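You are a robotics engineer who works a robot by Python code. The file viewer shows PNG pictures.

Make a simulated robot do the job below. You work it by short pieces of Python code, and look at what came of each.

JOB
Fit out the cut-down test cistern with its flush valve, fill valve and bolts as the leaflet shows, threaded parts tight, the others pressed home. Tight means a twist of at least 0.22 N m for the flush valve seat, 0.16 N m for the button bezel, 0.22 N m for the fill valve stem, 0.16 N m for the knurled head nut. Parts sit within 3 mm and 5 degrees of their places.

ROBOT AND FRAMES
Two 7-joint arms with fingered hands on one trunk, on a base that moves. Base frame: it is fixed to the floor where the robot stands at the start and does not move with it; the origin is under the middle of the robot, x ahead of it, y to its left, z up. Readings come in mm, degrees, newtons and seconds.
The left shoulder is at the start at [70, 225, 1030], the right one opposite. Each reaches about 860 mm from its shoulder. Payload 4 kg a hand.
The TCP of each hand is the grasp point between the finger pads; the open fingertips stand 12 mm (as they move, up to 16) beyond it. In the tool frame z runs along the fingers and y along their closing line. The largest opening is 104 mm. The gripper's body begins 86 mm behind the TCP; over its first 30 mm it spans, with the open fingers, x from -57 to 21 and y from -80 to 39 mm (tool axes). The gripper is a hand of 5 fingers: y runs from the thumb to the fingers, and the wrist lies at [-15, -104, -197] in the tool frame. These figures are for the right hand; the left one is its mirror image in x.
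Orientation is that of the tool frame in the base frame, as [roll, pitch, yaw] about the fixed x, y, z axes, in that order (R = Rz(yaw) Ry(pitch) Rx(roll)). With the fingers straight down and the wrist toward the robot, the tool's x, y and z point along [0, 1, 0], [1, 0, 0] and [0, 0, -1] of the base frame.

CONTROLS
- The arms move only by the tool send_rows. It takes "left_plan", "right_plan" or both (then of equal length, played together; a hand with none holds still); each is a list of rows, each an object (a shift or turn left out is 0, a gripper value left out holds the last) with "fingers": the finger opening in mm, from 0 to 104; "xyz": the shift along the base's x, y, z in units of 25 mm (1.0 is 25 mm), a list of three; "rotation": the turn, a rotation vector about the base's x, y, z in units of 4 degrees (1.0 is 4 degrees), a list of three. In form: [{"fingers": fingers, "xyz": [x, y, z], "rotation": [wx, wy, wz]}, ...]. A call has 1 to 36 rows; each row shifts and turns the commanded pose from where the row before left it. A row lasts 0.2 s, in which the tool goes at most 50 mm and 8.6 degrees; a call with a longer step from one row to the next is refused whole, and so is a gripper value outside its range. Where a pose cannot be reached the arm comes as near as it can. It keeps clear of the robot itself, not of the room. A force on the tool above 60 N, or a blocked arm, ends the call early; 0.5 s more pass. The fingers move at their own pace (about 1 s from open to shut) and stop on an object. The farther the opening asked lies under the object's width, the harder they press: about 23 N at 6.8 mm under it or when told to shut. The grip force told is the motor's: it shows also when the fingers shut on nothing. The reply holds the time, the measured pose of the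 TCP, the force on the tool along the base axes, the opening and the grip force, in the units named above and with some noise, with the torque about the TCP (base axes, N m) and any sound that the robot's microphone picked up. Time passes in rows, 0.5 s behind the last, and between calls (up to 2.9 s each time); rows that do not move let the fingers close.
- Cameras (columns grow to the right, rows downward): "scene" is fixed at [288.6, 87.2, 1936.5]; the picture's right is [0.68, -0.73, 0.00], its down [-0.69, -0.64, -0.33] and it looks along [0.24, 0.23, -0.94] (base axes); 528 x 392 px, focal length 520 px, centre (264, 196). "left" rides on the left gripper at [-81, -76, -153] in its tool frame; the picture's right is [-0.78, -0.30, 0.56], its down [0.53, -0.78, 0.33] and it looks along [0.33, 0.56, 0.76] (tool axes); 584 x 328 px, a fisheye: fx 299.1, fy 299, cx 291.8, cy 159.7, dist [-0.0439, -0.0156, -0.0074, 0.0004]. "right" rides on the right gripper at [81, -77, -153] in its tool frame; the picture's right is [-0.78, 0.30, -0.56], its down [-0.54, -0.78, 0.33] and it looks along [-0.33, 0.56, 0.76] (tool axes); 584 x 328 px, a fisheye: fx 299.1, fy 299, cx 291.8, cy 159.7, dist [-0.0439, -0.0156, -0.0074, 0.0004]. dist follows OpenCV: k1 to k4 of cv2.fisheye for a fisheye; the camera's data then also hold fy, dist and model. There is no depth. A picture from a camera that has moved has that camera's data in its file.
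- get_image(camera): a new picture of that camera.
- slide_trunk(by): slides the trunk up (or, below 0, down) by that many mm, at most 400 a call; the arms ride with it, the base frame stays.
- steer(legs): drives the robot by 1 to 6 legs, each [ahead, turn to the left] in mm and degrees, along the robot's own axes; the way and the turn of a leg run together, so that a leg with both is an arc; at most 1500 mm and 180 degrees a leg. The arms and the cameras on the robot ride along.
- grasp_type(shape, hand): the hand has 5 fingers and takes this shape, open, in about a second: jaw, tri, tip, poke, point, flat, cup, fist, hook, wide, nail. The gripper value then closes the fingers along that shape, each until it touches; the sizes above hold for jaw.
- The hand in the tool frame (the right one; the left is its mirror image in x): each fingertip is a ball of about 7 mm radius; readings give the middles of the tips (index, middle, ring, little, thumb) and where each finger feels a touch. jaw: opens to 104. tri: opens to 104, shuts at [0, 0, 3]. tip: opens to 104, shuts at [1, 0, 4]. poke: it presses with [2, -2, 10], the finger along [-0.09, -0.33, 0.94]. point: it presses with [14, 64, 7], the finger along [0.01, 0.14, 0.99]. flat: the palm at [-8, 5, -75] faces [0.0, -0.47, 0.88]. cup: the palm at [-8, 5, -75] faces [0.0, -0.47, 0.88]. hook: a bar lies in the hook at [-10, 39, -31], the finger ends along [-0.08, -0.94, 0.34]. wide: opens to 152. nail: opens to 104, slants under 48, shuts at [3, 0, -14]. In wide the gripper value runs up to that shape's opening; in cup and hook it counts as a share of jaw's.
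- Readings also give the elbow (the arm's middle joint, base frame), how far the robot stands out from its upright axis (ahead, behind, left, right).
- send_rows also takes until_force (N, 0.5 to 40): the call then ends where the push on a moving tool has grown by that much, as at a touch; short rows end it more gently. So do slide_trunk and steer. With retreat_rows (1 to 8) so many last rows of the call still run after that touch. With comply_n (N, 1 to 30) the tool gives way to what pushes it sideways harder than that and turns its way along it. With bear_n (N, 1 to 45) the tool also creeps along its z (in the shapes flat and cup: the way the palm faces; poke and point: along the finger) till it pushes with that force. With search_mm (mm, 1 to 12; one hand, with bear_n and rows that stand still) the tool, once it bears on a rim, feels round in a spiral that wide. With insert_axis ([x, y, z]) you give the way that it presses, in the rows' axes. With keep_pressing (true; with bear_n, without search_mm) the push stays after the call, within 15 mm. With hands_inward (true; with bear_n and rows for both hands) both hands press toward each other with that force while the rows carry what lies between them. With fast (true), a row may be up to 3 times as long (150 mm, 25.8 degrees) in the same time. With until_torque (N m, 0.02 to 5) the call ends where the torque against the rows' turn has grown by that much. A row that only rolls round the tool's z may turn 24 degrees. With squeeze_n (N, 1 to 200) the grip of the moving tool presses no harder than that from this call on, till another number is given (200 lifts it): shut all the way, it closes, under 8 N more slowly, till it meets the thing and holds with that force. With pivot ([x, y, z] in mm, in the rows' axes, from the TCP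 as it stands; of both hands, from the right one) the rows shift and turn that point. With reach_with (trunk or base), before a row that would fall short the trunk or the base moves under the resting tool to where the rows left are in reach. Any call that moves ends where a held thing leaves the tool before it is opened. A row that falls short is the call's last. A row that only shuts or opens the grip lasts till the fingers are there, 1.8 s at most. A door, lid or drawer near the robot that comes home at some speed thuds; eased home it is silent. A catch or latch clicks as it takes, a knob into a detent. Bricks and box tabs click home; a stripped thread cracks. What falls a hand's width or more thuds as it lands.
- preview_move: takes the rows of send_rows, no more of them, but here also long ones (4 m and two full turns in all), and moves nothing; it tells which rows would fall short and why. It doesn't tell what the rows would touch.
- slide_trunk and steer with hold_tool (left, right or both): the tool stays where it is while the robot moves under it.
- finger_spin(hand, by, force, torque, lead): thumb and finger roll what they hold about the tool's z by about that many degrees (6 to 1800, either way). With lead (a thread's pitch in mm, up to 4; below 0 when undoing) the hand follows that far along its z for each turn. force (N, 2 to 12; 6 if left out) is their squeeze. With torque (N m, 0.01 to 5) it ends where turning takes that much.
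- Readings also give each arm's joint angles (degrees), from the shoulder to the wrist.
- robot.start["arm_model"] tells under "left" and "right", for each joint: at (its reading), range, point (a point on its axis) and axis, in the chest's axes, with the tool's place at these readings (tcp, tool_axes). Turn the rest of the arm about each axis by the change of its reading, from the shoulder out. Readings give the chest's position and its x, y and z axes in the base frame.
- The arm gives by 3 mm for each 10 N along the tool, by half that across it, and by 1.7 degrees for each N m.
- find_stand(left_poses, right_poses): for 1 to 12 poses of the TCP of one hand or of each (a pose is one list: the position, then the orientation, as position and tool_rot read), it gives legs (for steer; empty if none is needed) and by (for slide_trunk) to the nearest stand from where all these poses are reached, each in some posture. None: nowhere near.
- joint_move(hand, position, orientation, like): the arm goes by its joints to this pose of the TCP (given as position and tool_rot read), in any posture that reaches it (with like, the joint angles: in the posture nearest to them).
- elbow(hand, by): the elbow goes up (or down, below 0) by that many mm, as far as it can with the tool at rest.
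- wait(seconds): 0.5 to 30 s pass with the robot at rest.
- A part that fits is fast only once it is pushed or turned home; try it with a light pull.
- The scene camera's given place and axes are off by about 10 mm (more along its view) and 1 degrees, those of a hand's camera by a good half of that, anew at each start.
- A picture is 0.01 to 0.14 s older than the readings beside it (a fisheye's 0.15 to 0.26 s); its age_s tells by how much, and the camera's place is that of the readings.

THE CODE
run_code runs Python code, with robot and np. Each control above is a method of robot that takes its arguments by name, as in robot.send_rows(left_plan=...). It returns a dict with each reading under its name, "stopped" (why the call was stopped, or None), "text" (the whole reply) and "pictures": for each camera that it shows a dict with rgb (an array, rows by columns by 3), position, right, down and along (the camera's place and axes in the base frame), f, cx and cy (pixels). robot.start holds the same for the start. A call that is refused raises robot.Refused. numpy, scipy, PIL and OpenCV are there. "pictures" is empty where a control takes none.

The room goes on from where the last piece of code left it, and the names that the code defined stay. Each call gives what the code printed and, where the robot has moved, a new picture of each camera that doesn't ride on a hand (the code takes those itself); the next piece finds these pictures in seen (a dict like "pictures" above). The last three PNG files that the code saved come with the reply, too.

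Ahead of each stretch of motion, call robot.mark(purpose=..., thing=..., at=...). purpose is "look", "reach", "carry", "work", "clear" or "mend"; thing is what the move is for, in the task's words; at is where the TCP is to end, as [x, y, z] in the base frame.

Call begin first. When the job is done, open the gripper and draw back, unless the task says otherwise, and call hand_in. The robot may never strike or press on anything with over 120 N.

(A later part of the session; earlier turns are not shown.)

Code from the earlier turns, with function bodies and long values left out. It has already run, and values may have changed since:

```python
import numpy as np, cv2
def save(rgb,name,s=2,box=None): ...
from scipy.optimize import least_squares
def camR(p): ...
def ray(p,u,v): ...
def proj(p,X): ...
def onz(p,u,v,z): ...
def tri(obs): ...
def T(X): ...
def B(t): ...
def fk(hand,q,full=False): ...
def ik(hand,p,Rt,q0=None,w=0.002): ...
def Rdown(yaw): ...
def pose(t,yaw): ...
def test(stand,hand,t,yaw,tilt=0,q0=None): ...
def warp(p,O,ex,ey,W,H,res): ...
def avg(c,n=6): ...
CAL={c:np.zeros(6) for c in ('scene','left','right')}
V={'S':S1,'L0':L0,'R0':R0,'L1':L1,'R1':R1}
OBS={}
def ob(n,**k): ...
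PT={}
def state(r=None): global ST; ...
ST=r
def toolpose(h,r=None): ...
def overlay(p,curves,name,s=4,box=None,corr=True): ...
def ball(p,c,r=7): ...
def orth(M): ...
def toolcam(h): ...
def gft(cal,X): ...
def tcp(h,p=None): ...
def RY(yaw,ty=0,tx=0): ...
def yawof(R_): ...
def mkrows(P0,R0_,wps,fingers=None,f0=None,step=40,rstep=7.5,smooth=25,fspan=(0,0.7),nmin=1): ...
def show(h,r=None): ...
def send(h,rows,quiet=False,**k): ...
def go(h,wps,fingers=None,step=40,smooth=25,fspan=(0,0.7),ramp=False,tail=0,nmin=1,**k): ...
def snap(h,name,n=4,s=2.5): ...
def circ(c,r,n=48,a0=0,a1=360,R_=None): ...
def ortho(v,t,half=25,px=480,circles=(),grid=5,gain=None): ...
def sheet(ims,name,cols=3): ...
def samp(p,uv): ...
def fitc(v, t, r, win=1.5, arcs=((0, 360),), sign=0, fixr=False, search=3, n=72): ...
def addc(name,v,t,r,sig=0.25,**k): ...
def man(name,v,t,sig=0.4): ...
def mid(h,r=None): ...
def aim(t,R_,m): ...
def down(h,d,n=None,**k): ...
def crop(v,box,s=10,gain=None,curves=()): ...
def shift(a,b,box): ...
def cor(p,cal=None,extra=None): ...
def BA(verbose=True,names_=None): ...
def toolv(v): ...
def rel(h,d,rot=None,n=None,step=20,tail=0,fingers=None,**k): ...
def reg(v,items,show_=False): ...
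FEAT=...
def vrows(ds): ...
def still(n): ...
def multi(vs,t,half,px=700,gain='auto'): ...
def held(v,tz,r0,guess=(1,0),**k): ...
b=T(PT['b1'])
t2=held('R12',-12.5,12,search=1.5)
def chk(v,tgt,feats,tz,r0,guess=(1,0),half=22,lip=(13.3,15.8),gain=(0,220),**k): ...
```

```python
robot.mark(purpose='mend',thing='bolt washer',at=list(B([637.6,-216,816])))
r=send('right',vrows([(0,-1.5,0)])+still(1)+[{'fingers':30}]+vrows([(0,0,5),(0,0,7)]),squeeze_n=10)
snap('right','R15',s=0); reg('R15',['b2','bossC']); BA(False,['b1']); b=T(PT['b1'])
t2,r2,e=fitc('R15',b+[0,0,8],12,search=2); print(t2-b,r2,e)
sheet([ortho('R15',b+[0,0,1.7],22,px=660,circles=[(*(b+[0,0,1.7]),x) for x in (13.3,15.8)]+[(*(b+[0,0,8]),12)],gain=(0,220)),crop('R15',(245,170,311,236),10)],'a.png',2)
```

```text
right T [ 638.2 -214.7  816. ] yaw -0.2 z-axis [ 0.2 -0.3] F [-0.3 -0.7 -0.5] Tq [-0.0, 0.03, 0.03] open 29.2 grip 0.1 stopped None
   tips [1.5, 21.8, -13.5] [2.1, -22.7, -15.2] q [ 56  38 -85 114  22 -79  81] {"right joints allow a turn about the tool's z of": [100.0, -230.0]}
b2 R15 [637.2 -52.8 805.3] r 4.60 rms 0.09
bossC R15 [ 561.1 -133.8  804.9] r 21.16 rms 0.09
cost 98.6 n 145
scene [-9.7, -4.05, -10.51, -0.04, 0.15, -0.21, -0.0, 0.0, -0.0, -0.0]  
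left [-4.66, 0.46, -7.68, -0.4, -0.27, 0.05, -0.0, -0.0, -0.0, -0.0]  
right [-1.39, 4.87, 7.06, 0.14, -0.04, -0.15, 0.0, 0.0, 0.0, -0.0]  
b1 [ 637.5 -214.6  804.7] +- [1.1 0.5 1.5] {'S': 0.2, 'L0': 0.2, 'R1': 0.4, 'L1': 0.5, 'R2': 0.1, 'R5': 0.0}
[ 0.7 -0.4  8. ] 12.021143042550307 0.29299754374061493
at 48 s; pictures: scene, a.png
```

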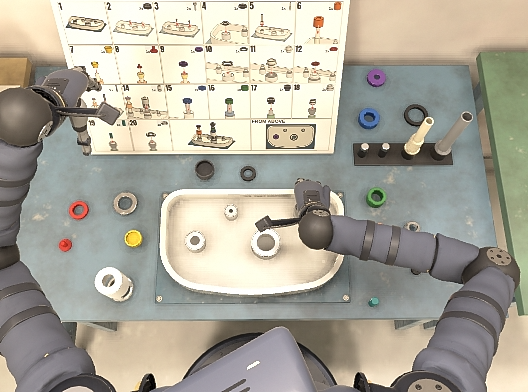

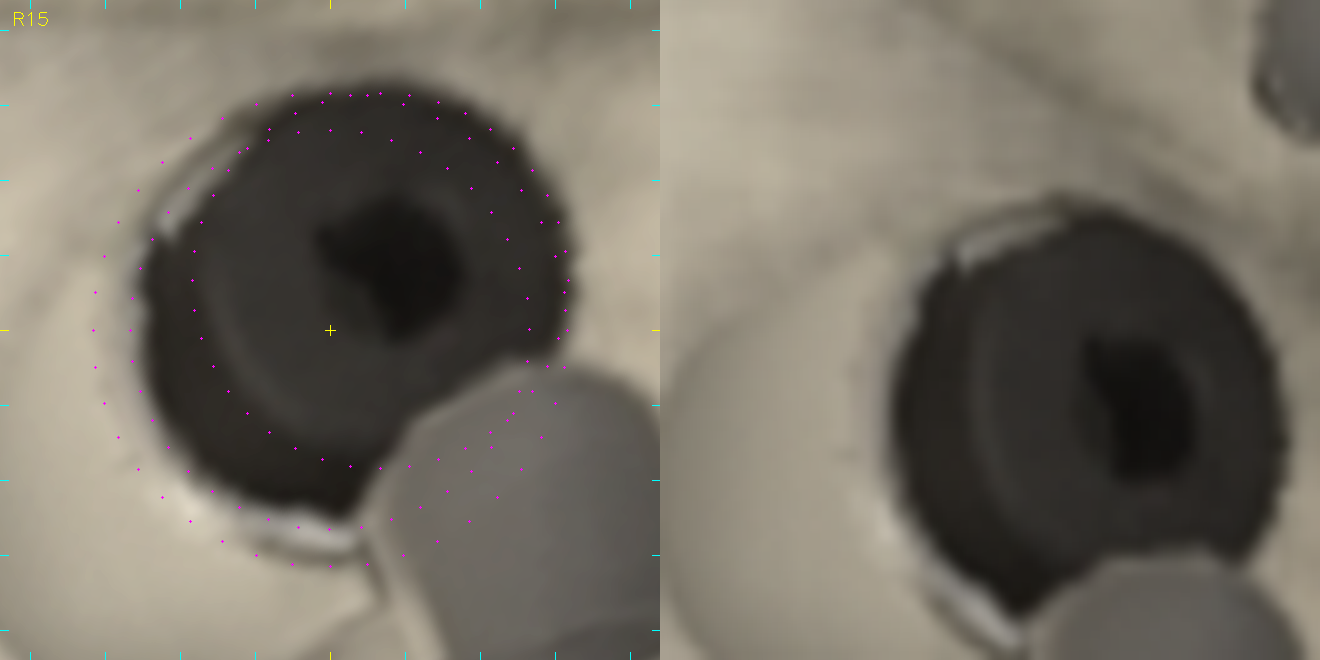

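```python
P_,Rc=toolv('R15'); t=aim(b+[0,0,9+8.7+1.5],Rc,(2.6,-0.9,-14)); d=t-T(P_); print(d)
robot.mark(purpose='work',thing='bolt washer',at=list(B(t)))
rows=vrows([d])+[{'fingers':6}]
r=send('right',rows)
r=send('right',still(10),bear_n=22)
snap('right','R16',s=0); reg('R16',['b2','bossC']); BA(False,['b1']); b=T(PT['b1']); print(T(toolv('R16')[0]))
sheet([ortho('R16',b+[0,0,1.7],22,px=660,circles=[(*(b+[0,0,1.7]),x) for x in (13.3,15.8)]+[(*(b+[0,0,8]),12)],gain=(0,220)),crop('R16',(255,165,321,231),10)],'a.png',2)
```

```text
[-0.4 -1.9 -4.9]
right T [ 637.1 -216.6  812.1] yaw -0.0 z-axis [ 0.1 -0.3] F [-0.6 -0.   0.8] Tq [-0.01, -0.01, -0.01] open 5.8 grip 0.2 stopped None
   tips [3.2, 9.9, -14.1] [1.9, -10.6, -16.1] q [ 55  38 -86 113  21 -78  82] {"right joints allow a turn about the tool's z of": [100.0, -230.0]}
right T [ 641.9 -218.7  806.3] yaw -0.3 z-axis [1.1 0.1] F [ 3.5 -3.9 23.1] Tq [0.13, 0.02, -0.07] open 7.2 grip 3.1 stopped None
   tips [3.6, 7.8, -18.5] [2.9, -5.7, -19.6] q [ 54  38 -85 112  20 -77  82] {'left_mean force': [0.13, -0.07, 0.07], 'right_mean force': [2.97, -2.28, 17.72], 'right_touch': [[7.5, 4.3, -12.0], None, None, None, [-1.4, -7.5, -11.7]], "right joints allow a turn about the tool's z of": [100.0, -60.0]}
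b2 R16 [637.4 -54.7 805.4] r 4.57 rms 0.09
bossC R16 [ 561.7 -135.4  805.1] r 21.06 rms 0.10
cost 99.9 n 149
scene [-9.72, -4.03, -10.44, -0.04, 0.15, -0.21, -0.0, 0.0, -0.0, -0.0]  
left [-4.66, 0.47, -7.69, -0.39, -0.27, 0.05, -0.0, -0.0, -0.0, -0.0]  
right [-1.42, 4.85, 7.04, 0.14, -0.03, -0.15, 0.0, 0.0, 0.0, -0.0]  
b1 [ 637.5 -214.6  804.8] +- [1.1 0.5 1.5] {'S': 0.2, 'L0': 0.2, 'R1': 0.4, 'L1': 0.5, 'R2': 0.1, 'R5': 0.0}
[ 642.  -217.9  805.5]
at 52 s; pictures: scene, a.png
```

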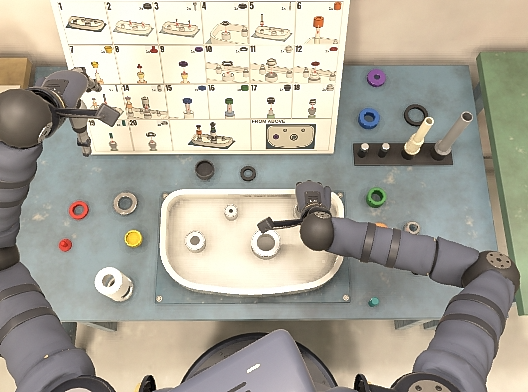

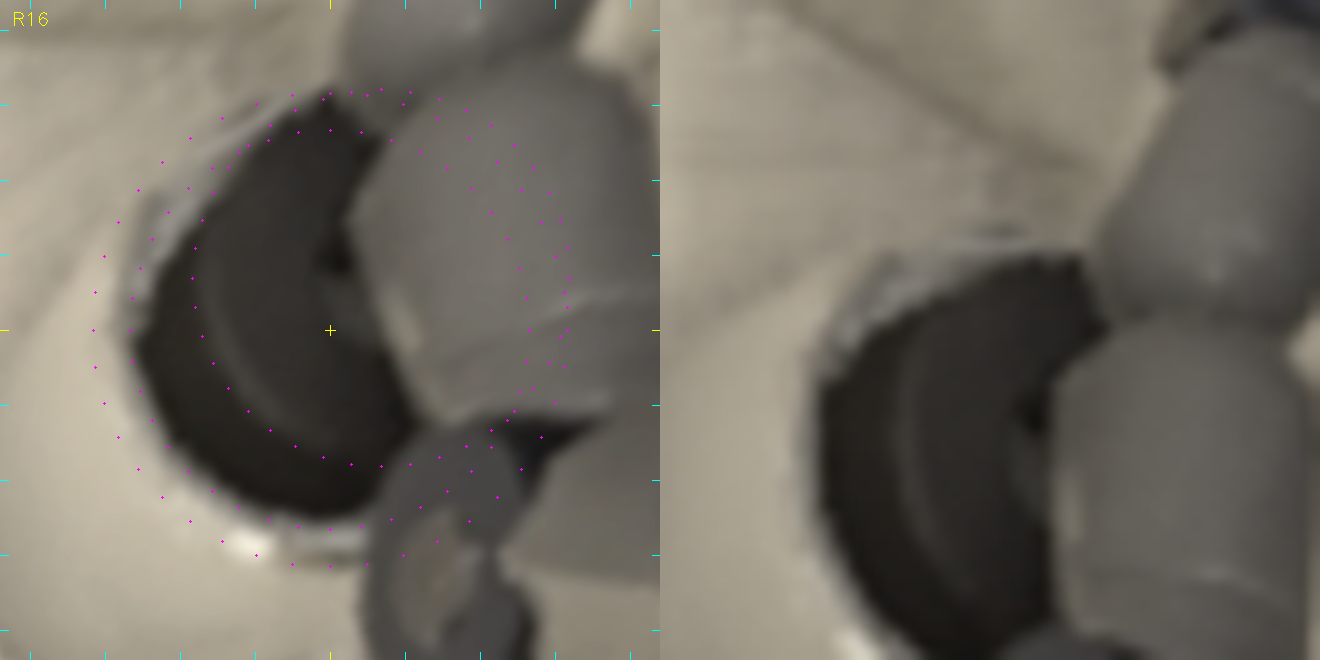

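```python
r=send('right',vrows([(0,0,8),(0,0,8),(0,0,5)])+[{'fingers':32}])
snap('right','R17',s=0); reg('R17',['b2','bossC']); BA(False,['b1']); b=T(PT['b1']); print(T(toolv('R17')[0]))
t2,r2,e=fitc('R17',b+[0,0,8],12,search=2); print(t2-b,r2,e)
sheet([ortho(v,b+[0,0,1.7],22,px=660,circles=[(*(b+[0,0,1.7]),x) for x in (13.3,15.8)]+[(*(b+[0,0,8]),12)],gain=(0,220)) for v in ('R15','R17')],'a.png',2)
```

```text
right T [ 637.4 -217.5  815.6] yaw -0.3 z-axis [-0.  -0.3] F [-0.4 -0.6 -0.9] Tq [-0.02, -0.02, -0.02] open 31.7 grip 0.2 stopped None
   tips [1.7, 23.4, -14.4] [1.6, -24.3, -14.9] q [ 55  38 -84 114  22 -79  81] {"right joints allow a turn about the tool's z of": [100.0, -230.0]}
b2 R17 [637.1 -53.7 805.5] r 4.61 rms 0.09
bossC R17 [ 561.1 -134.6  805.2] r 21.14 rms 0.09
cost 102.1 n 153
scene [-9.68, -4.04, -10.41, -0.04, 0.15, -0.21, -0.0, 0.0, -0.0, -0.0]  
left [-4.65, 0.45, -7.73, -0.4, -0.27, 0.05, -0.0, -0.0, -0.0, -0.0]  
right [-1.42, 4.86, 7.05, 0.14, -0.04, -0.15, 0.0, 0.0, 0.0, -0.0]  
b1 [ 637.5 -214.6  804.8] +- [1.1 0.5 1.5] {'S': 0.2, 'L0': 0.2, 'R1': 0.4, 'L1': 0.5, 'R2': 0.1, 'R5': 0.0}
[ 638.  -217.5  814.5]
[ 0.1 -0.9  8. ] 12.12716156512914 0.24620750206510175
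at 54 s; pictures: scene, a.png
```

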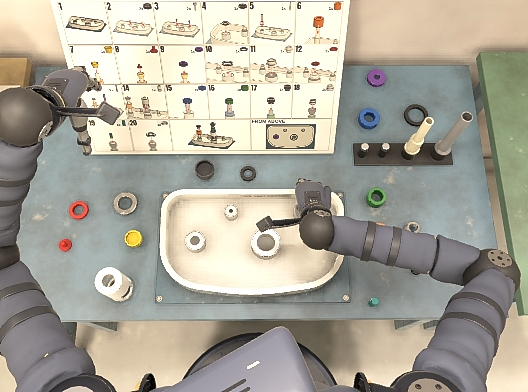

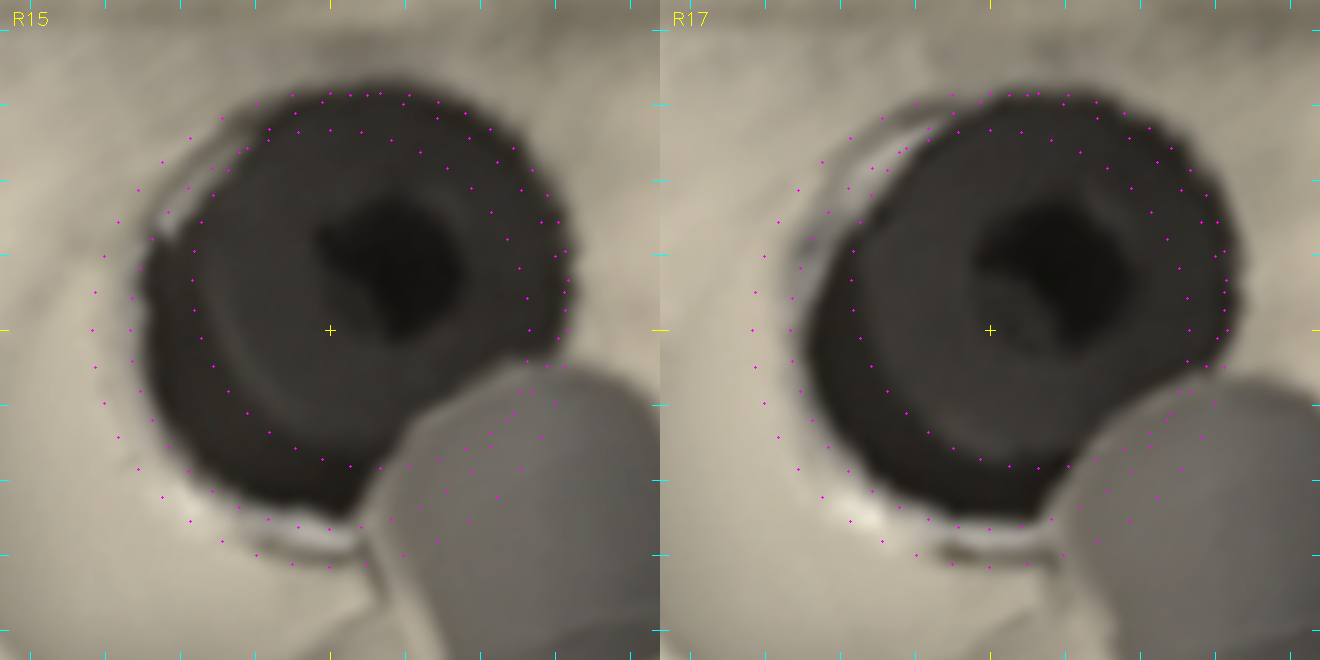

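```python
P_,Rc=toolv('R17'); t=aim(b+[0,-0.4,0],Rc,(1.8,-0.6,0)); t[2]=802.6; d=t-T(P_); print(d)
robot.mark(purpose='work',thing='bolt washer',at=list(B(t)))
r=send('right',vrows([d*0.6,d*0.4])+[{'fingers':0}]+still(2),squeeze_n=8)
r=send('right',vrows([(0,0,1.5)]*3)+still(3))
chk('R18','b1',['b2','bossC'],-12.5,12)
```

```text
[  0.    0.7 -11.9]
right T [ 638.5 -216.1  803.1] yaw -0.2 z-axis [ 0.  -0.3] F [-0.5 -0.6  1. ] Tq [0.04, 0.01, 0.01] open 17.5 grip 8.2 stopped None
   tips [3.0, 15.8, -13.9] [3.0, -16.9, -15.1] q [ 54  37 -85 112  20 -78  81] {'left_mean force': [-0.23, -0.13, 0.27], 'right_mean force': [0.08, -0.36, 0.97], 'right_touch': [[0.6, 11.2, -9.9], None, None, None, [1.3, -12.3, -10.8]], "right joints allow a turn about the tool's z of": [100.0, -60.0]}
right T [ 637.8 -214.4  807.7] yaw -0.2 z-axis [ 0.1 -0.3] F [ 0.9  0.4 -0.9] Tq [-0.03, -0.01, -0.03] open 17.3 grip 7.8 stopped None
   tips [3.0, 15.8, -13.9] [3.0, -16.9, -15.1] q [ 54  37 -85 113  20 -78  81] {'left_mean force': [-0.06, 0.3, -0.09], 'right_mean force': [0.13, 0.1, -0.37], 'right_touch': [[1.0, 10.1, -10.1], None, None, None, [1.5, -12.1, -10.3]], "right joints allow a turn about the tool's z of": [100.0, -230.0]}
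b2 R18 [637.2 -51.6 805.6] r 4.59 rms 0.10
bossC R18 [ 561.3 -132.5  805.3] r 21.09 rms 0.09
cost 106.7 n 157
scene [-9.61, -4.08, -10.39, -0.04, 0.14, -0.22, -0.0, 0.0, -0.0, 0.0]  
left [-4.65, 0.39, -7.79, -0.41, -0.28, 0.06, -0.0, -0.0, -0.0, -0.0]  
right [-1.36, 4.9, 7.05, 0.14, -0.05, -0.15, -0.0, 0.0, 0.0, -0.0]  
b1 [ 637.4 -214.5  804.9] +- [1.1 0.5 1.5] {'S': 0.2, 'L0': 0.2, 'R1': 0.4, 'L1': 0.5, 'R2': 0.1, 'R5': 0.0}
R18 tool [ 638.2 -216.4  807. ] part [ 637.  -213.3  819.5] r 11.82 rms 0.26 in tool [  3.   -1.1 -12.5]
offset [-0.4  1.1 14.6]
at 58 s; pictures: scene, a.png
```

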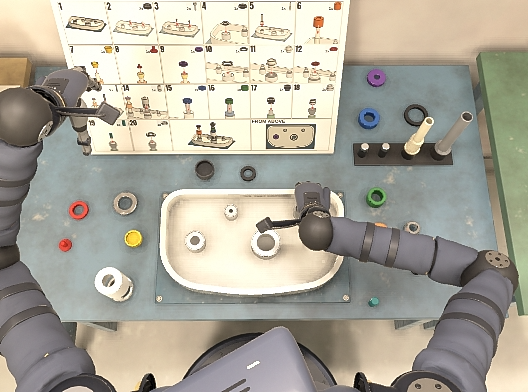

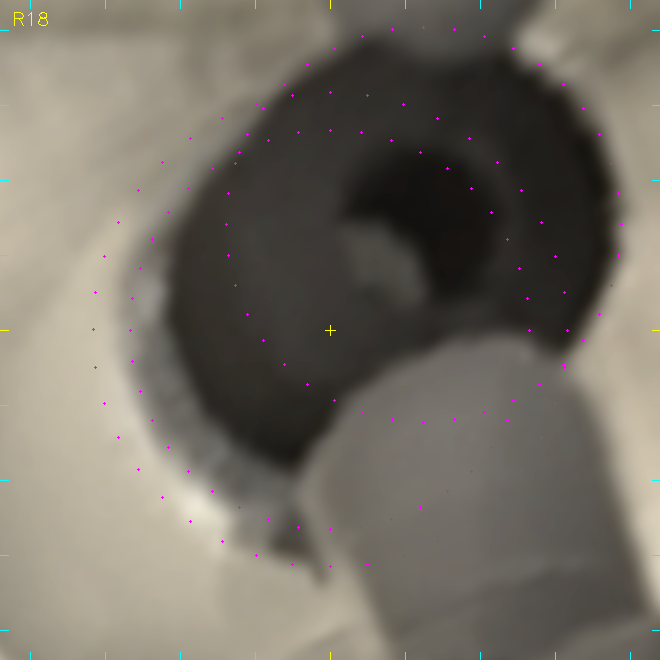

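```python
robot.mark(purpose='carry',thing='bolt washer',at=list(B([638.3,-217,802])))
r=send('right',vrows([(0.3,-1.0,-1.5)]+[(0,0,-1.5)]*5),until_force=3)
robot.mark(purpose='clear',thing='bolt washer',at=list(B([638.3,-217,820])))
r=send('right',[{'fingers':34}]+vrows([(0,0,6),(0,0,12)]))
def pnp(v,feats,quiet=False):
    p=V[v]; p['extra']=np.zeros(6)
    for it in range(2):
        X=[];U=[]
        for n in feats:
            rr,k=FEAT[n]; k=dict(k)
            if it: k['search']=0
            t2,r2,e=fitc(v,T(PT[n]),rr,**k); X.append(PT[n]); U.append(proj(cor(p),B(t2)))
            if it and not quiet: print('  ',n,t2-T(PT[n]),'r %.2f rms %.2f'%(r2,e))
        X=np.array(X);U=np.array(U)
        s=least_squares(lambda x:np.r_[((proj(cor(p,None,x),X)-U)/0.25).ravel(),x/np.array([.9,.9,.9,.12,.12,.12])],p['extra'])
        p['extra']=s.x
    print('  extra',np.round(s.x,2).tolist(),'cost %.1f'%(2*s.cost),'tool',T(toolv(v)[0]))
snap('right','R19',s=0); pnp('R19',['b2','bossC']); b=T(PT['b1'])
t2,r2,e=fitc('R19',b+[0,0,9],12,search=2); print(t2-b,r2,e)
sheet([ortho(v,b+[0,0,1.7],22,px=660,circles=[(*(b+[0,0,1.7]),x) for x in (13.3,15.8)]+[(*(b+[0,0,9]),12)],gain=(0,220)) for v in ('R17','R19')],'a.png',2)
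```

```text
right T [ 637.2 -218.2  802.4] yaw -0.3 z-axis [ 0.  -0.4] F [-0.1  0.8  1.3] Tq [-0.01, 0.01, 0.03] open 17.4 grip 8.2 stopped stopped in row 5 (right hand): the force on the tool changed by as much as was asked; the commanded pose now lies on the row's line, as far along as the tool got
   tips [3.0, 15.8, -13.9] [3.0, -16.9, -15.1] q [ 54  38 -85 112  20 -78  81] {'right_touch': [[1.1, 11.2, -9.7], None, None, None, [1.3, -11.8, -10.7]], "right joints allow a turn about the tool's z of": [100.0, -230.0], 'stopped in row 5 (right hand)': "the force on the tool changed by as much as was asked; the commanded pose now lies on the row's line, as far along as the tool got"}
right T [ 638.2 -217.9  821.9] yaw -0.2 z-axis [ 0.1 -0.3] F [ 0.1 -1.1 -0.2] Tq [0.01, -0.02, 0.01] open 34.7 grip 0.1 stopped None
   tips [2.3, 23.5, -14.9] [1.4, -25.1, -15.1] q [ 55  38 -83 114  22 -80  80] {"right joints allow a turn about the tool's z of": [100.0, -230.0]}
   b2 [0.2 0.3 0. ] r 4.60 rms 0.09
   bossC [-0.1 -0.1  0. ] r 21.08 rms 0.09
  extra [-3.33, 1.05, 4.55, -0.1, 0.04, -0.12] cost 48.0 tool [ 638.7 -217.8  816.3]
[ 1.3 -1.9  9. ] 12.14325790581342 0.22008323978809882
at 61 s; pictures: scene, a.png
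```

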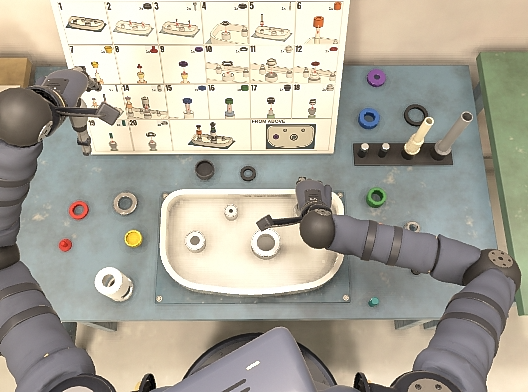

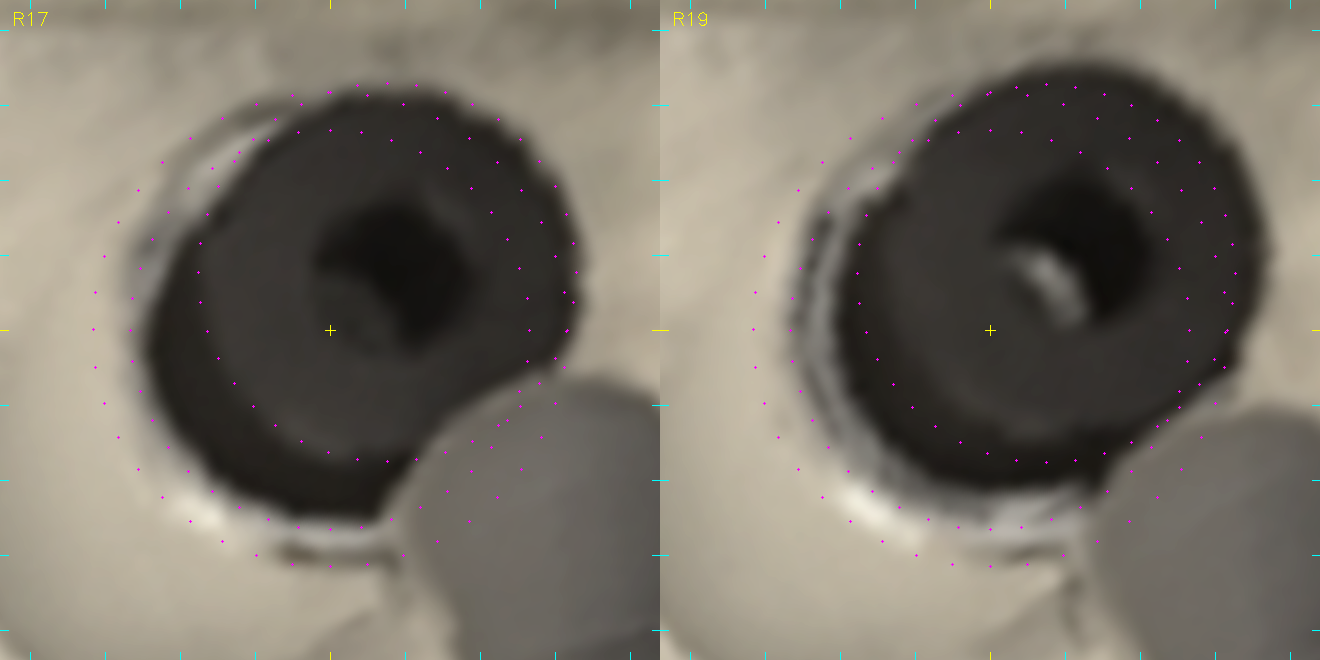

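```python
snap('right','R20',s=0); print(T(tcp('right',V['R20'])[0])); pnp('R20',['b2','bossC']); b=T(PT['b1'])
t2,r2,e=fitc('R20',b+[0,0,9],12,search=2); print(t2-b,r2,e)
print(shift(V['R19'],V['R20'],(20,20,180,320)))
for v in V:
    if 'extra' in V[v]: print(v,T(camR(V[v])@V[v]['extra'][:3]))
```

```text
[ 638.2 -217.9  821.9]
   b2 [0.2 0.3 0. ] r 4.59 rms 0.08
   bossC [-0.1 -0.1  0. ] r 21.08 rms 0.09
  extra [-3.33, 1.06, 4.55, -0.1, 0.04, -0.12] cost 48.1 tool [ 638.7 -217.8  816.3]
[ 1.3 -1.8  9. ] 12.175051200841308 0.21134979962972844
[0. 0.]
L0 [-0.7 -0.6 -0.4]
R0 [0.3 0.4 0.2]
L1 [-0.1 -0.2  0.5]
R1 [ 0.3 -0.4 -0.6]
R2 [-0.5 -0.2  0.6]
R3 [ 0.4  0.4 -0.3]
R5 [-2.2 -2.1  4. ]
R6 [0.6 0.1 1.8]
R7 [-0.7  1.1  0. ]
R8 [ 0.4  0.4 -1.5]
R9 [ 0.2 -0.1  0.6]
R10 [ 0.6 -0.2 -0.3]
R11 [-0.1  1.  -0.4]
R12 [ 0.2  0.4 -0.4]
R13 [0.4 0.3 0.3]
R14 [-0.8  0.5 -0.5]
R15 [ 0.6 -0.4 -1.1]
R16 [ 0.1  0.8 -0.6]
R17 [ 0.6  0.2 -1.1]
R18 [ 0.4 -1.6 -0.9]
R19 [ 0.7  0.5 -5.7]
R20 [ 0.7  0.5 -5.7]
at 61 s; pictures: none, as the robot has not moved
```

```python
def avg(c,n=4):
    acc=0
    for i in range(n):
        p=robot.get_image(camera=c)['pictures'][c]; acc=acc+p['rgb'].astype(float)
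    p=dict(p); p['rgb']=np.clip(acc/n+.5,0,255).astype(np.uint8); p['cam']=c
    M=orth(camR(p)); p['right'],p['down'],p['along']=M[:,0],M[:,1],M[:,2]
    return p
NZ=np.array([3,3,3,2,2,2])
for v in ('R2','R5'): V[v]['nz']=np.array([20,20,20,5,5,5])
for v in ('R6','R15','R17'): V[v]['nz']=np.array([8,8,8,2,2,2])
OBS['orange']['R3']=None; del OBS['orange']['R3']
def gz(cal,X): return [(X['wash1'][2]-767.2)/0.7,(X['wash2'][2]-767.2)/0.7,(X['b1'][2]-X['b2'][2])/0.2]
EXTRA=[gft,gz]
BA()
for v in V:
    if 'extra' in V[v]: print(v,T(camR(V[v])@V[v]['extra'][:3]),end='; ')
print(gft(CAL,None))
```

```text
cost 85.6 n 160
scene [-10.52, -4.26, -11.08, -0.05, 0.19, -0.22, -0.0, 0.0, 0.0, -0.0] +- [3.9, 4.36, 2.16, 0.21, 0.18, 0.11, 0.02, 0.05, 0.05, 0.02]
left [-4.76, 0.57, -8.3, -0.36, -0.23, 0.05, -0.0, -0.0, -0.0, -0.0] +- [0.76, 0.81, 1.1, 0.16, 0.15, 0.1, 0.02, 0.05, 0.05, 0.02]
right [-1.59, 4.72, 6.9, 0.1, -0.01, -0.12, -0.0, 0.0, 0.0, -0.0] +- [0.56, 0.56, 0.9, 0.13, 0.13, 0.11, 0.02, 0.05, 0.05, 0.02]
wash1 [ 509.1 -372.8  767.4] +- [0.8 0.6 0.6] {'S': 0.2, 'L0': 0.2, 'R0': 0.0, 'R2': 0.0, 'R3': 0.0}
wash2 [ 507.9 -480.6  767.2] +- [1.1 0.9 0.7] {'S': 0.3, 'L0': 0.3, 'R0': 0.2}
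teal [ 431.9 -373.7  797.3] +- [0.8 0.8 1. ] {'S': 0.9, 'L0': 0.4, 'R0': 0.3, 'R2': 0.0}
screwFR [ 443.3 -315.2  769.2] +- [1.  0.8 1.6] {'S': 0.2, 'L0': 0.1, 'R0': 0.1}
orange [ 581.2 -393.   802.9] +- [1.2 0.7 1.5] {'S': 0.1, 'L0': 0.2, 'R1': 0.3, 'R2': 0.0}
green [ 679.  -398.7  785.8] +- [1.4 0.6 1.6] {'L0': 0.2, 'R1': 0.2, 'R2': 0.1, 'S0': 0.4}
blue [ 899.4 -401.1  768.9] +- [3.7 1.5 4.4] {'S': 0.5, 'L0': 1.1, 'R1': 0.5}
purple [1013.8 -428.   770.7] +- [4.1 1.9 4.2] {'S': 0.1, 'L0': 0.1}
b1 [ 637.1 -214.5  806.1] +- [0.8 0.4 1. ] {'S': 0.2, 'L0': 0.2, 'R1': 0.3, 'L1': 0.5, 'R2': 0.1, 'R5': 0.0}
b2 [636.9 -54.3 806.1] +- [0.7 0.6 1. ] {'S': 0.3, 'L0': 0.3, 'R1': 0.1, 'L1': 0.2, 'R5': 0.1, 'R6': 0.1, 'R7': 0.0, 'R8': 0.1, 'R9': 0.1, 'R10': 0.0, 'R11': 0.1, 'R12': 0.1, 'R13': 0.1, 'R14': 0.0, 'R15': 0.0, 'R16': 0.0, 'R17': 0.0, 'R18': 0.1}
bossC [ 561.6 -134.5  806. ] +- [0.7 0.4 1.5] {'S': 0.1, 'L0': 0.1, 'R1': 0.7, 'L1': 0.1, 'R5': 0.0, 'R6': 0.1, 'R7': 0.1, 'R8': 0.1, 'R9': 0.1, 'R10': 0.0, 'R11': 0.0, 'R12': 0.1, 'R13': 0.0, 'R14': 0.1, 'R15': 0.0, 'R16': 0.0, 'R17': 0.0, 'R18': 0.1}
bossL [566.5  25.7 805.4] +- [0.7 0.7 1.8] {'S': 0.1, 'R1': 0.0, 'L1': 0.1}
bolt1 [ 798.9 -374.9  805.5] +- [2.2 0.9 2.7] {'S': 0.2, 'L0': 0.2, 'R1': 0.1, 'L1': 0.2}
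bolt2 [ 798.8 -425.6  805.9] +- [2.8 0.9 3.3] {'S': 0.3, 'L0': 0.1, 'R1': 0.3}
leafBR [ 801.  -304.1  762.8] +- [2.1 1.  3. ] {'S': 0.5, 'L0': 0.4, 'R1': 0.7, 'L1': 0.8}
leafBL [803.1 300.5 753.3] +- [1.4 3.4 5. ] {'S': 0.3, 'R1': 0.1, 'L1': 0.2}
wash3 [746.3 -92.5 767.4] +- [1.  0.8 1.5] {'S': 0.1, 'R1': 0.1, 'L1': 0.2, 'R5': 0.0}
gasket [ 905.8 -520.1  766.2] +- [3.9 1.2 3.9] {'S': 0.4, 'L0': 0.2, 'R1': 0.1}
red [652.5 309.3 768.5] +- [1.7 3.3 7.5] {'S': 0.1, 'L1': 0.1}
bezel [669.8 200.3 766.8] +- [1.2 1.9 3.8] {'S': 0.5, 'R1': 0.3, 'L1': 0.3}
yellow [578.7 170.  786.9] +- [1.2 1.5 5.3] {'S': 0.2, 'L1': 0.1}
L0 [-0.6 -0.5 -0.3]; R0 [0.3 0.3 0.2]; L1 [0.  0.  0.3]; R1 [ 0.  -0.4 -0.2]; R2 [-1.  -0.4  1.5]; R3 [ 0.3  0.2 -0.2]; R5 [-2.4 -2.5  4.9]; R6 [ 0.7 -0.   2.4]; R7 [-0.8  0.9  0.3]; R8 [ 0.3  0.1 -1.1]; R9 [ 0.2 -0.3  0.9]; R10 [ 0.6 -0.5  0.1]; R11 [-0.2  0.8 -0.1]; R12 [ 0.1  0.2 -0. ]; R13 [0.4 0.1 0.6]; R14 [-1.   0.3 -0.2]; R15 [ 0.5 -0.8 -0.9]; R16 [-0.1  0.6 -0.2]; R17 [ 0.5 -0.  -0.9]; R18 [ 0.3 -2.  -0.6]; R19 [ 0.7  0.5 -5.7]; R20 [ 0.7  0.5 -5.7]; [ 0.5  0.7 -0.2 -0.7 -0.2  0.1 -0.2  0.5  1.   0.1  0.1  0.5 -0.6  0.2 -0.1  0.1 -0.9 -0.6]
at 61 s; pictures: none, as the robot has not moved
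```

```python
V['R20']['nz']=8
def pnp(v,feats,quiet=False,nz=1):
    p=V[v]; p['extra']=np.zeros(6)
    for it in range(2):
        X=[];U=[]
        for n in feats:
            rr,k=FEAT[n]; k=dict(k)
            if it: k['search']=0
            t2,r2,e=fitc(v,T(PT[n]),rr,**k); X.append(PT[n]); U.append(proj(cor(p),B(t2)))
            if it and not quiet: print('  ',n,t2-T(PT[n]),'r %.2f rms %.2f'%(r2,e))
        X=np.array(X);U=np.array(U)
        s=least_squares(lambda x:np.r_[((proj(cor(p,None,x),X)-U)/0.25).ravel(),x/np.array([.7*nz,.7*nz,.7*nz,.08,.08,.08])],p['extra'])
        p['extra']=s.x
    print('  shift',T(camR(p)@s.x[:3]),'cost %.1f'%(2*s.cost),'tool',T(toolv(v)[0]))
pnp('R20',['b2','bossC'],nz=5); b=T(PT['b1'])
t2,r2,e=fitc('R20',b+[0,0,8.4],12,search=2); off=t2-b; print(off,r2,e)
Rc=toolv('R20')[1]; P_=(tcp('right')[0]+np.array(ST['right_position']))/2; print(T(P_))
t=aim(t2,Rc,(2.0,-0.6,0)); t[2]=802.8; d=t-T(P_); print(d)
robot.mark(purpose='mend',thing='bolt washer',at=list(B(t)))
r=send('right',vrows([d*0.6,d*0.4])+[{'fingers':0}]+still(1),squeeze_n=8)
r=send('right',vrows([(-off[0]/2,-off[1]/2,-0.3),(-off[0]/2,-off[1]/2,-0.7)])+still(3))
def chk(v,tgt,feats,tz,r0,guess=(1,0),half=22,lip=(13.3,15.8),gain=(0,220),**k):
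    snap('right' if v[0]=='R' else 'left',v,s=0); pnp(v,feats,True); b=T(PT[tgt])
    t2=held(v,tz,r0,guess,search=2,**k); print('offset',t2-b)
    sheet([ortho(v,b+[0,0,1],half,px=660,circles=[(*(b+[0,0,1]),x) for x in lip]+[(*t2,r0)],gain=gain)],'a.png',2); return t2-b
chk('R21','b1',['b2','bossC'],-12.0,12)
```

```text
b2 [0. 0. 0.] r 4.58 rms 0.08
   bossC [-0. -0.  0.] r 20.91 rms 0.09
  shift [ 0.5  0.  -6.3] cost 3.3 tool [ 638.7 -217.9  815.6]
[ 0.8 -1.1  8.4] 12.071956676937573 0.2012029435285206
[ 638.1 -218.   821.8]
[  0.4   0.3 -19. ]
right T [ 636.7 -217.7  802.4] yaw -0.3 z-axis [ 0.  -0.2] F [-1.1 -0.4  2.8] Tq [0.04, -0.02, 0.01] open 18.5 grip 8.3 stopped None
   tips [2.8, 15.8, -14.5] [2.0, -18.4, -15.1] q [ 53  38 -84 112  20 -78  81] {'left_mean force': [-0.43, 0.28, 0.33], 'right_mean force': [0.22, 0.2, 1.68], 'right_touch': [[1.4, 10.6, -10.1], None, None, None, [1.0, -11.6, -12.3]], "right joints allow a turn about the tool's z of": [100.0, -230.0]}
right T [ 636.8 -217.1  803. ] yaw -0.3 z-axis [ 0.1 -0.2] F [ 0.2 -0.9  3.3] Tq [0.02, -0.04, -0.03] open 17.2 grip 7.7 stopped None
   tips [3.1, 15.6, -14.1] [2.5, -16.4, -14.9] q [ 53  37 -84 112  20 -78  81] {'left_mean force': [0.14, -0.17, 0.06], 'right_mean force': [0.59, -1.45, 2.89], 'right_touch': [[0.9, 11.3, -9.1], None, None, None, [0.9, -11.8, -11.8]], "right joints allow a turn about the tool's z of": [100.0, -60.0]}
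  shift [ 1.1 -0.1 -0.2] cost 2.9 tool [ 638.  -217.3  802.8]
R21 tool [ 638.  -217.3  802.8] part [ 637.1 -214.9  814.8] r 11.95 rms 0.30 in tool [  2.3  -0.9 -12. ]
offset [ 0.  -0.3  8.8]
at 64 s; pictures: scene, a.png
```

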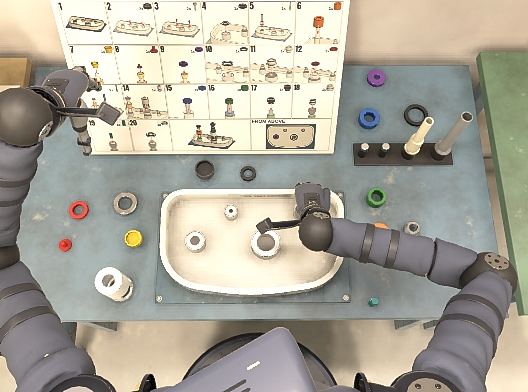

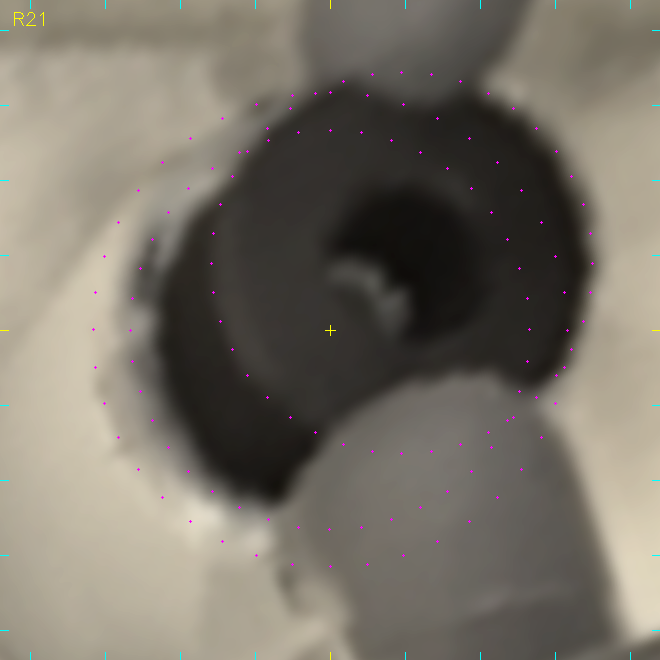

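```python
r=send('right',vrows([(-0.2,1.2,1.0)])+still(2)+[{'fingers':33}]+vrows([(0,0,6),(0,0,10)])+still(2))
snap('right','R22',s=0); pnp('R22',['b2','bossC']); b=T(PT['b1'])
ims=[]
for v in ('R15','R17','R20','R22'):
    t2,r2,e=fitc(v,b+[0,0,8],12,search=2); print(v,t2-b,r2,e)
    ims.append(ortho(v,b+[0,0,1],22,px=660,circles=[(*(b+[0,0,1]),x) for x in (13.3,15.8)]+[(*(b+[0,0,8]),12)],gain=(0,220)))
sheet(ims,'a.png',2)
```

```text
right T [ 637.9 -216.4  817.8] yaw -0.3 z-axis [ 0.1 -0.3] F [ 0.3  0.1 -0.4] Tq [0.0, 0.0, -0.01] open 35.0 grip 0.0 stopped None
   tips [2.5, 24.0, -14.3] [1.8, -25.5, -14.6] q [ 54  38 -83 114  21 -80  80] {'left_mean force': [-0.16, 0.03, 0.05], 'right_mean force': [-0.05, -0.16, 0.18], "right joints allow a turn about the tool's z of": [100.0, -230.0]}
   b2 [ 0. -0.  0.] r 4.57 rms 0.08
   bossC [-0.  0.  0.] r 20.88 rms 0.08
  shift [-0.5  0.7  0. ] cost 1.9 tool [ 637.4 -215.6  817.7]
R15 [0.3 0.1 8. ] 11.922412161605918 0.3003355808420071
R17 [-0.2 -0.4  8. ] 12.058618264111091 0.24791561655100156
R20 [ 1.1 -1.3  8. ] 12.101443002098877 0.20960695788388703
R22 [-0.2 -0.2  8. ] 12.088101495252943 0.36272043606156856
at 67 s; pictures: scene, a.png
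```

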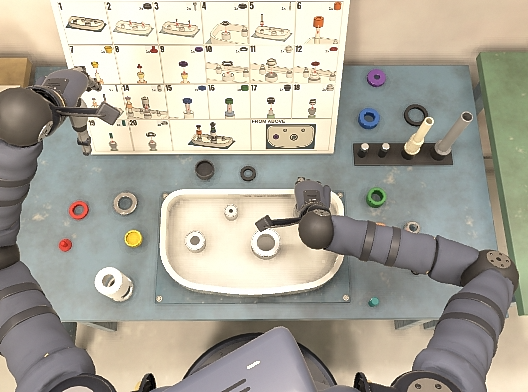

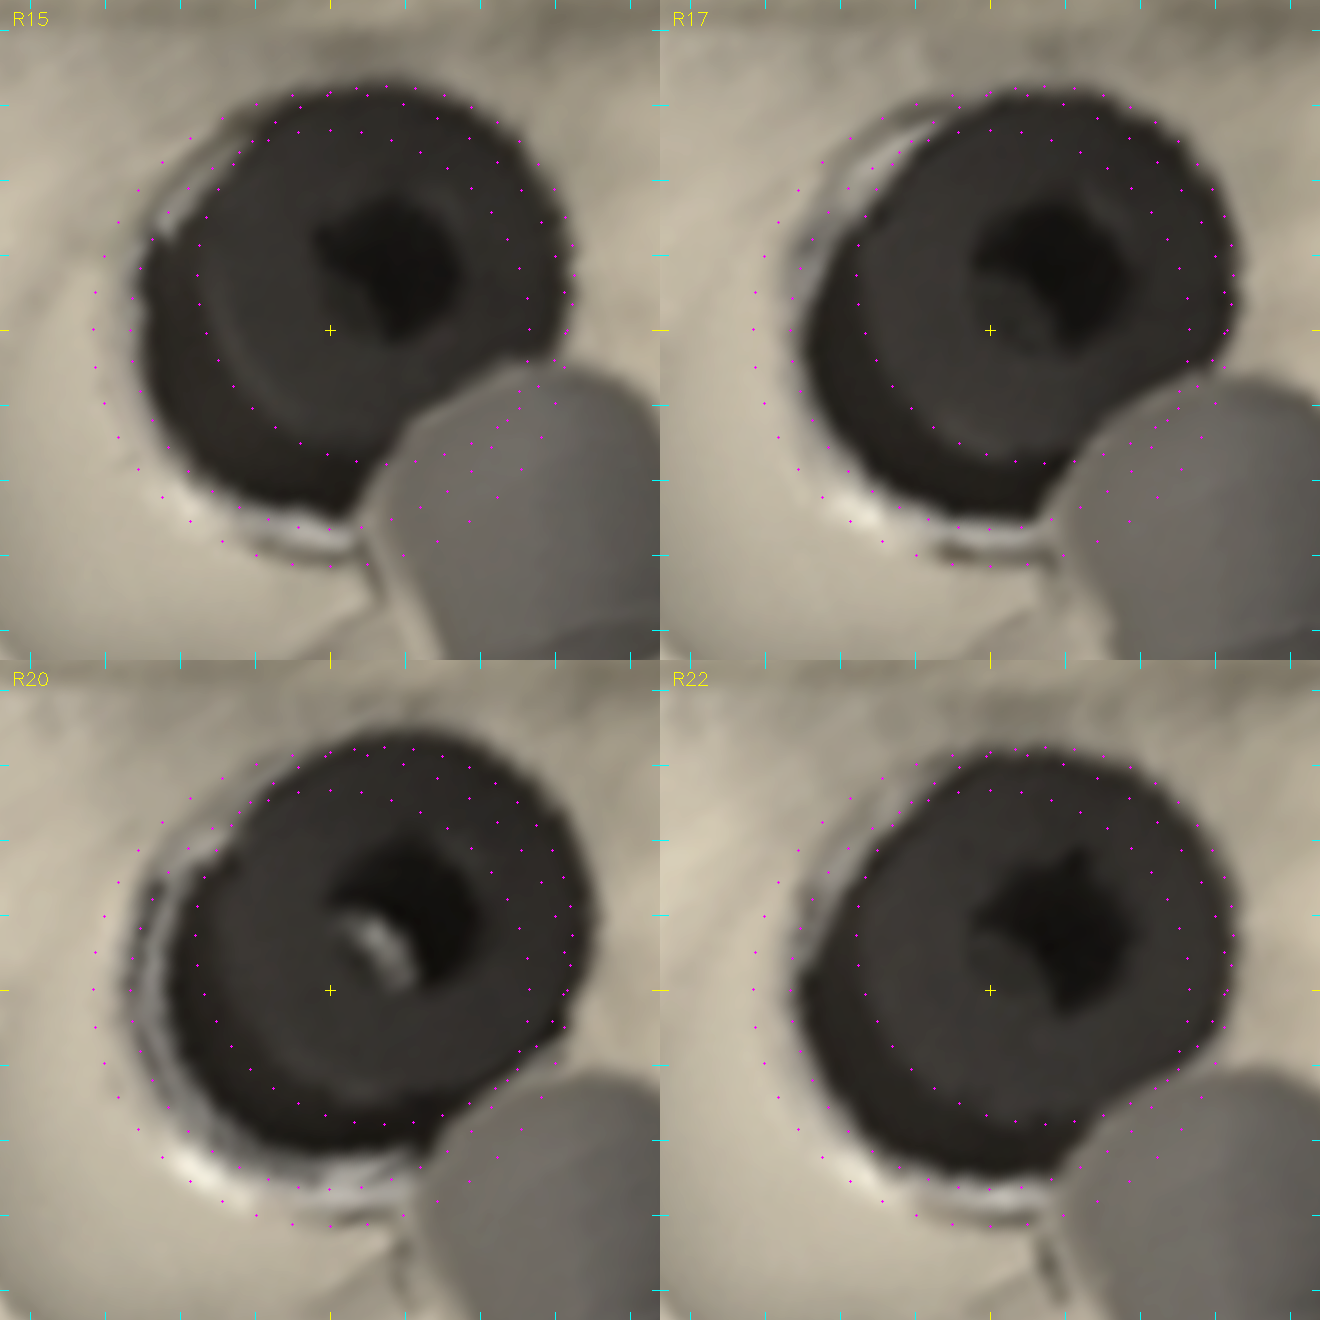

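```python
def cur(h):
    P_,R_=tcp(h); return (P_+np.array(ST[h+'_position']))/2,R_
def go(h,wps,fingers=None,step=40,smooth=25,fspan=(0,0.7),ramp=False,tail=2,nmin=1,pre=(),post=(),start=None,**k):
    P_,R_=start or cur(h)
    rows=list(pre)+mkrows(P_,R_,wps,fingers,ST[h+'_opening'] if ramp else None,step=step,smooth=smooth,fspan=fspan,nmin=nmin)+still(tail)+list(post)
    return send(h,rows,**k)
R_=RY(-5); t=aim((507.9,-480.6,0),R_,(2.1,-0.7,0)); t[2]=775
robot.mark(purpose='reach',thing='second bolt washer',at=list(B(t)))
go('right',[((625,-235,848),None),((520,-465,842),R_),(t,R_)],fingers=36)
snap('right','R23')
FEAT['orange']=(25.4,dict(sign=-1,search=3)); FEAT['green']=(21.2,dict(search=3))
t2,r2,e=fitc('R23',(507.9,-480.6,767.2),12,search=3); print(t2,r2,e)
sheet([ortho('R23',(507.9,-480.6,767.2),22,circles=[(*t2,r2)]),ortho('R23',T(PT['orange']),35),ortho('R23',(598,-472,790),30)],'a.png')
```

```text
right T [ 508.3 -481.5  774.9] yaw -4.4 z-axis [0.2 0.3] F [-0.2 -0.8 -0.3] Tq [-0.01, -0.01, -0.01] open 36.1 grip 0.1 stopped None
   tips [2.0, 25.7, -14.2] [1.8, -25.5, -14.6] q [ 35  87 -86 126   3 -42  91] {'left_mean force': [-0.07, -0.05, 0.53], 'right_mean force': [0.06, -0.84, -0.09], "right joints allow a turn about the tool's z of": [110.0, -20.0]}
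[ 507.9 -481.6  767.2] 11.986954675034063 0.31829481905737683
at 69 s; pictures: scene, right.png, a.png
```

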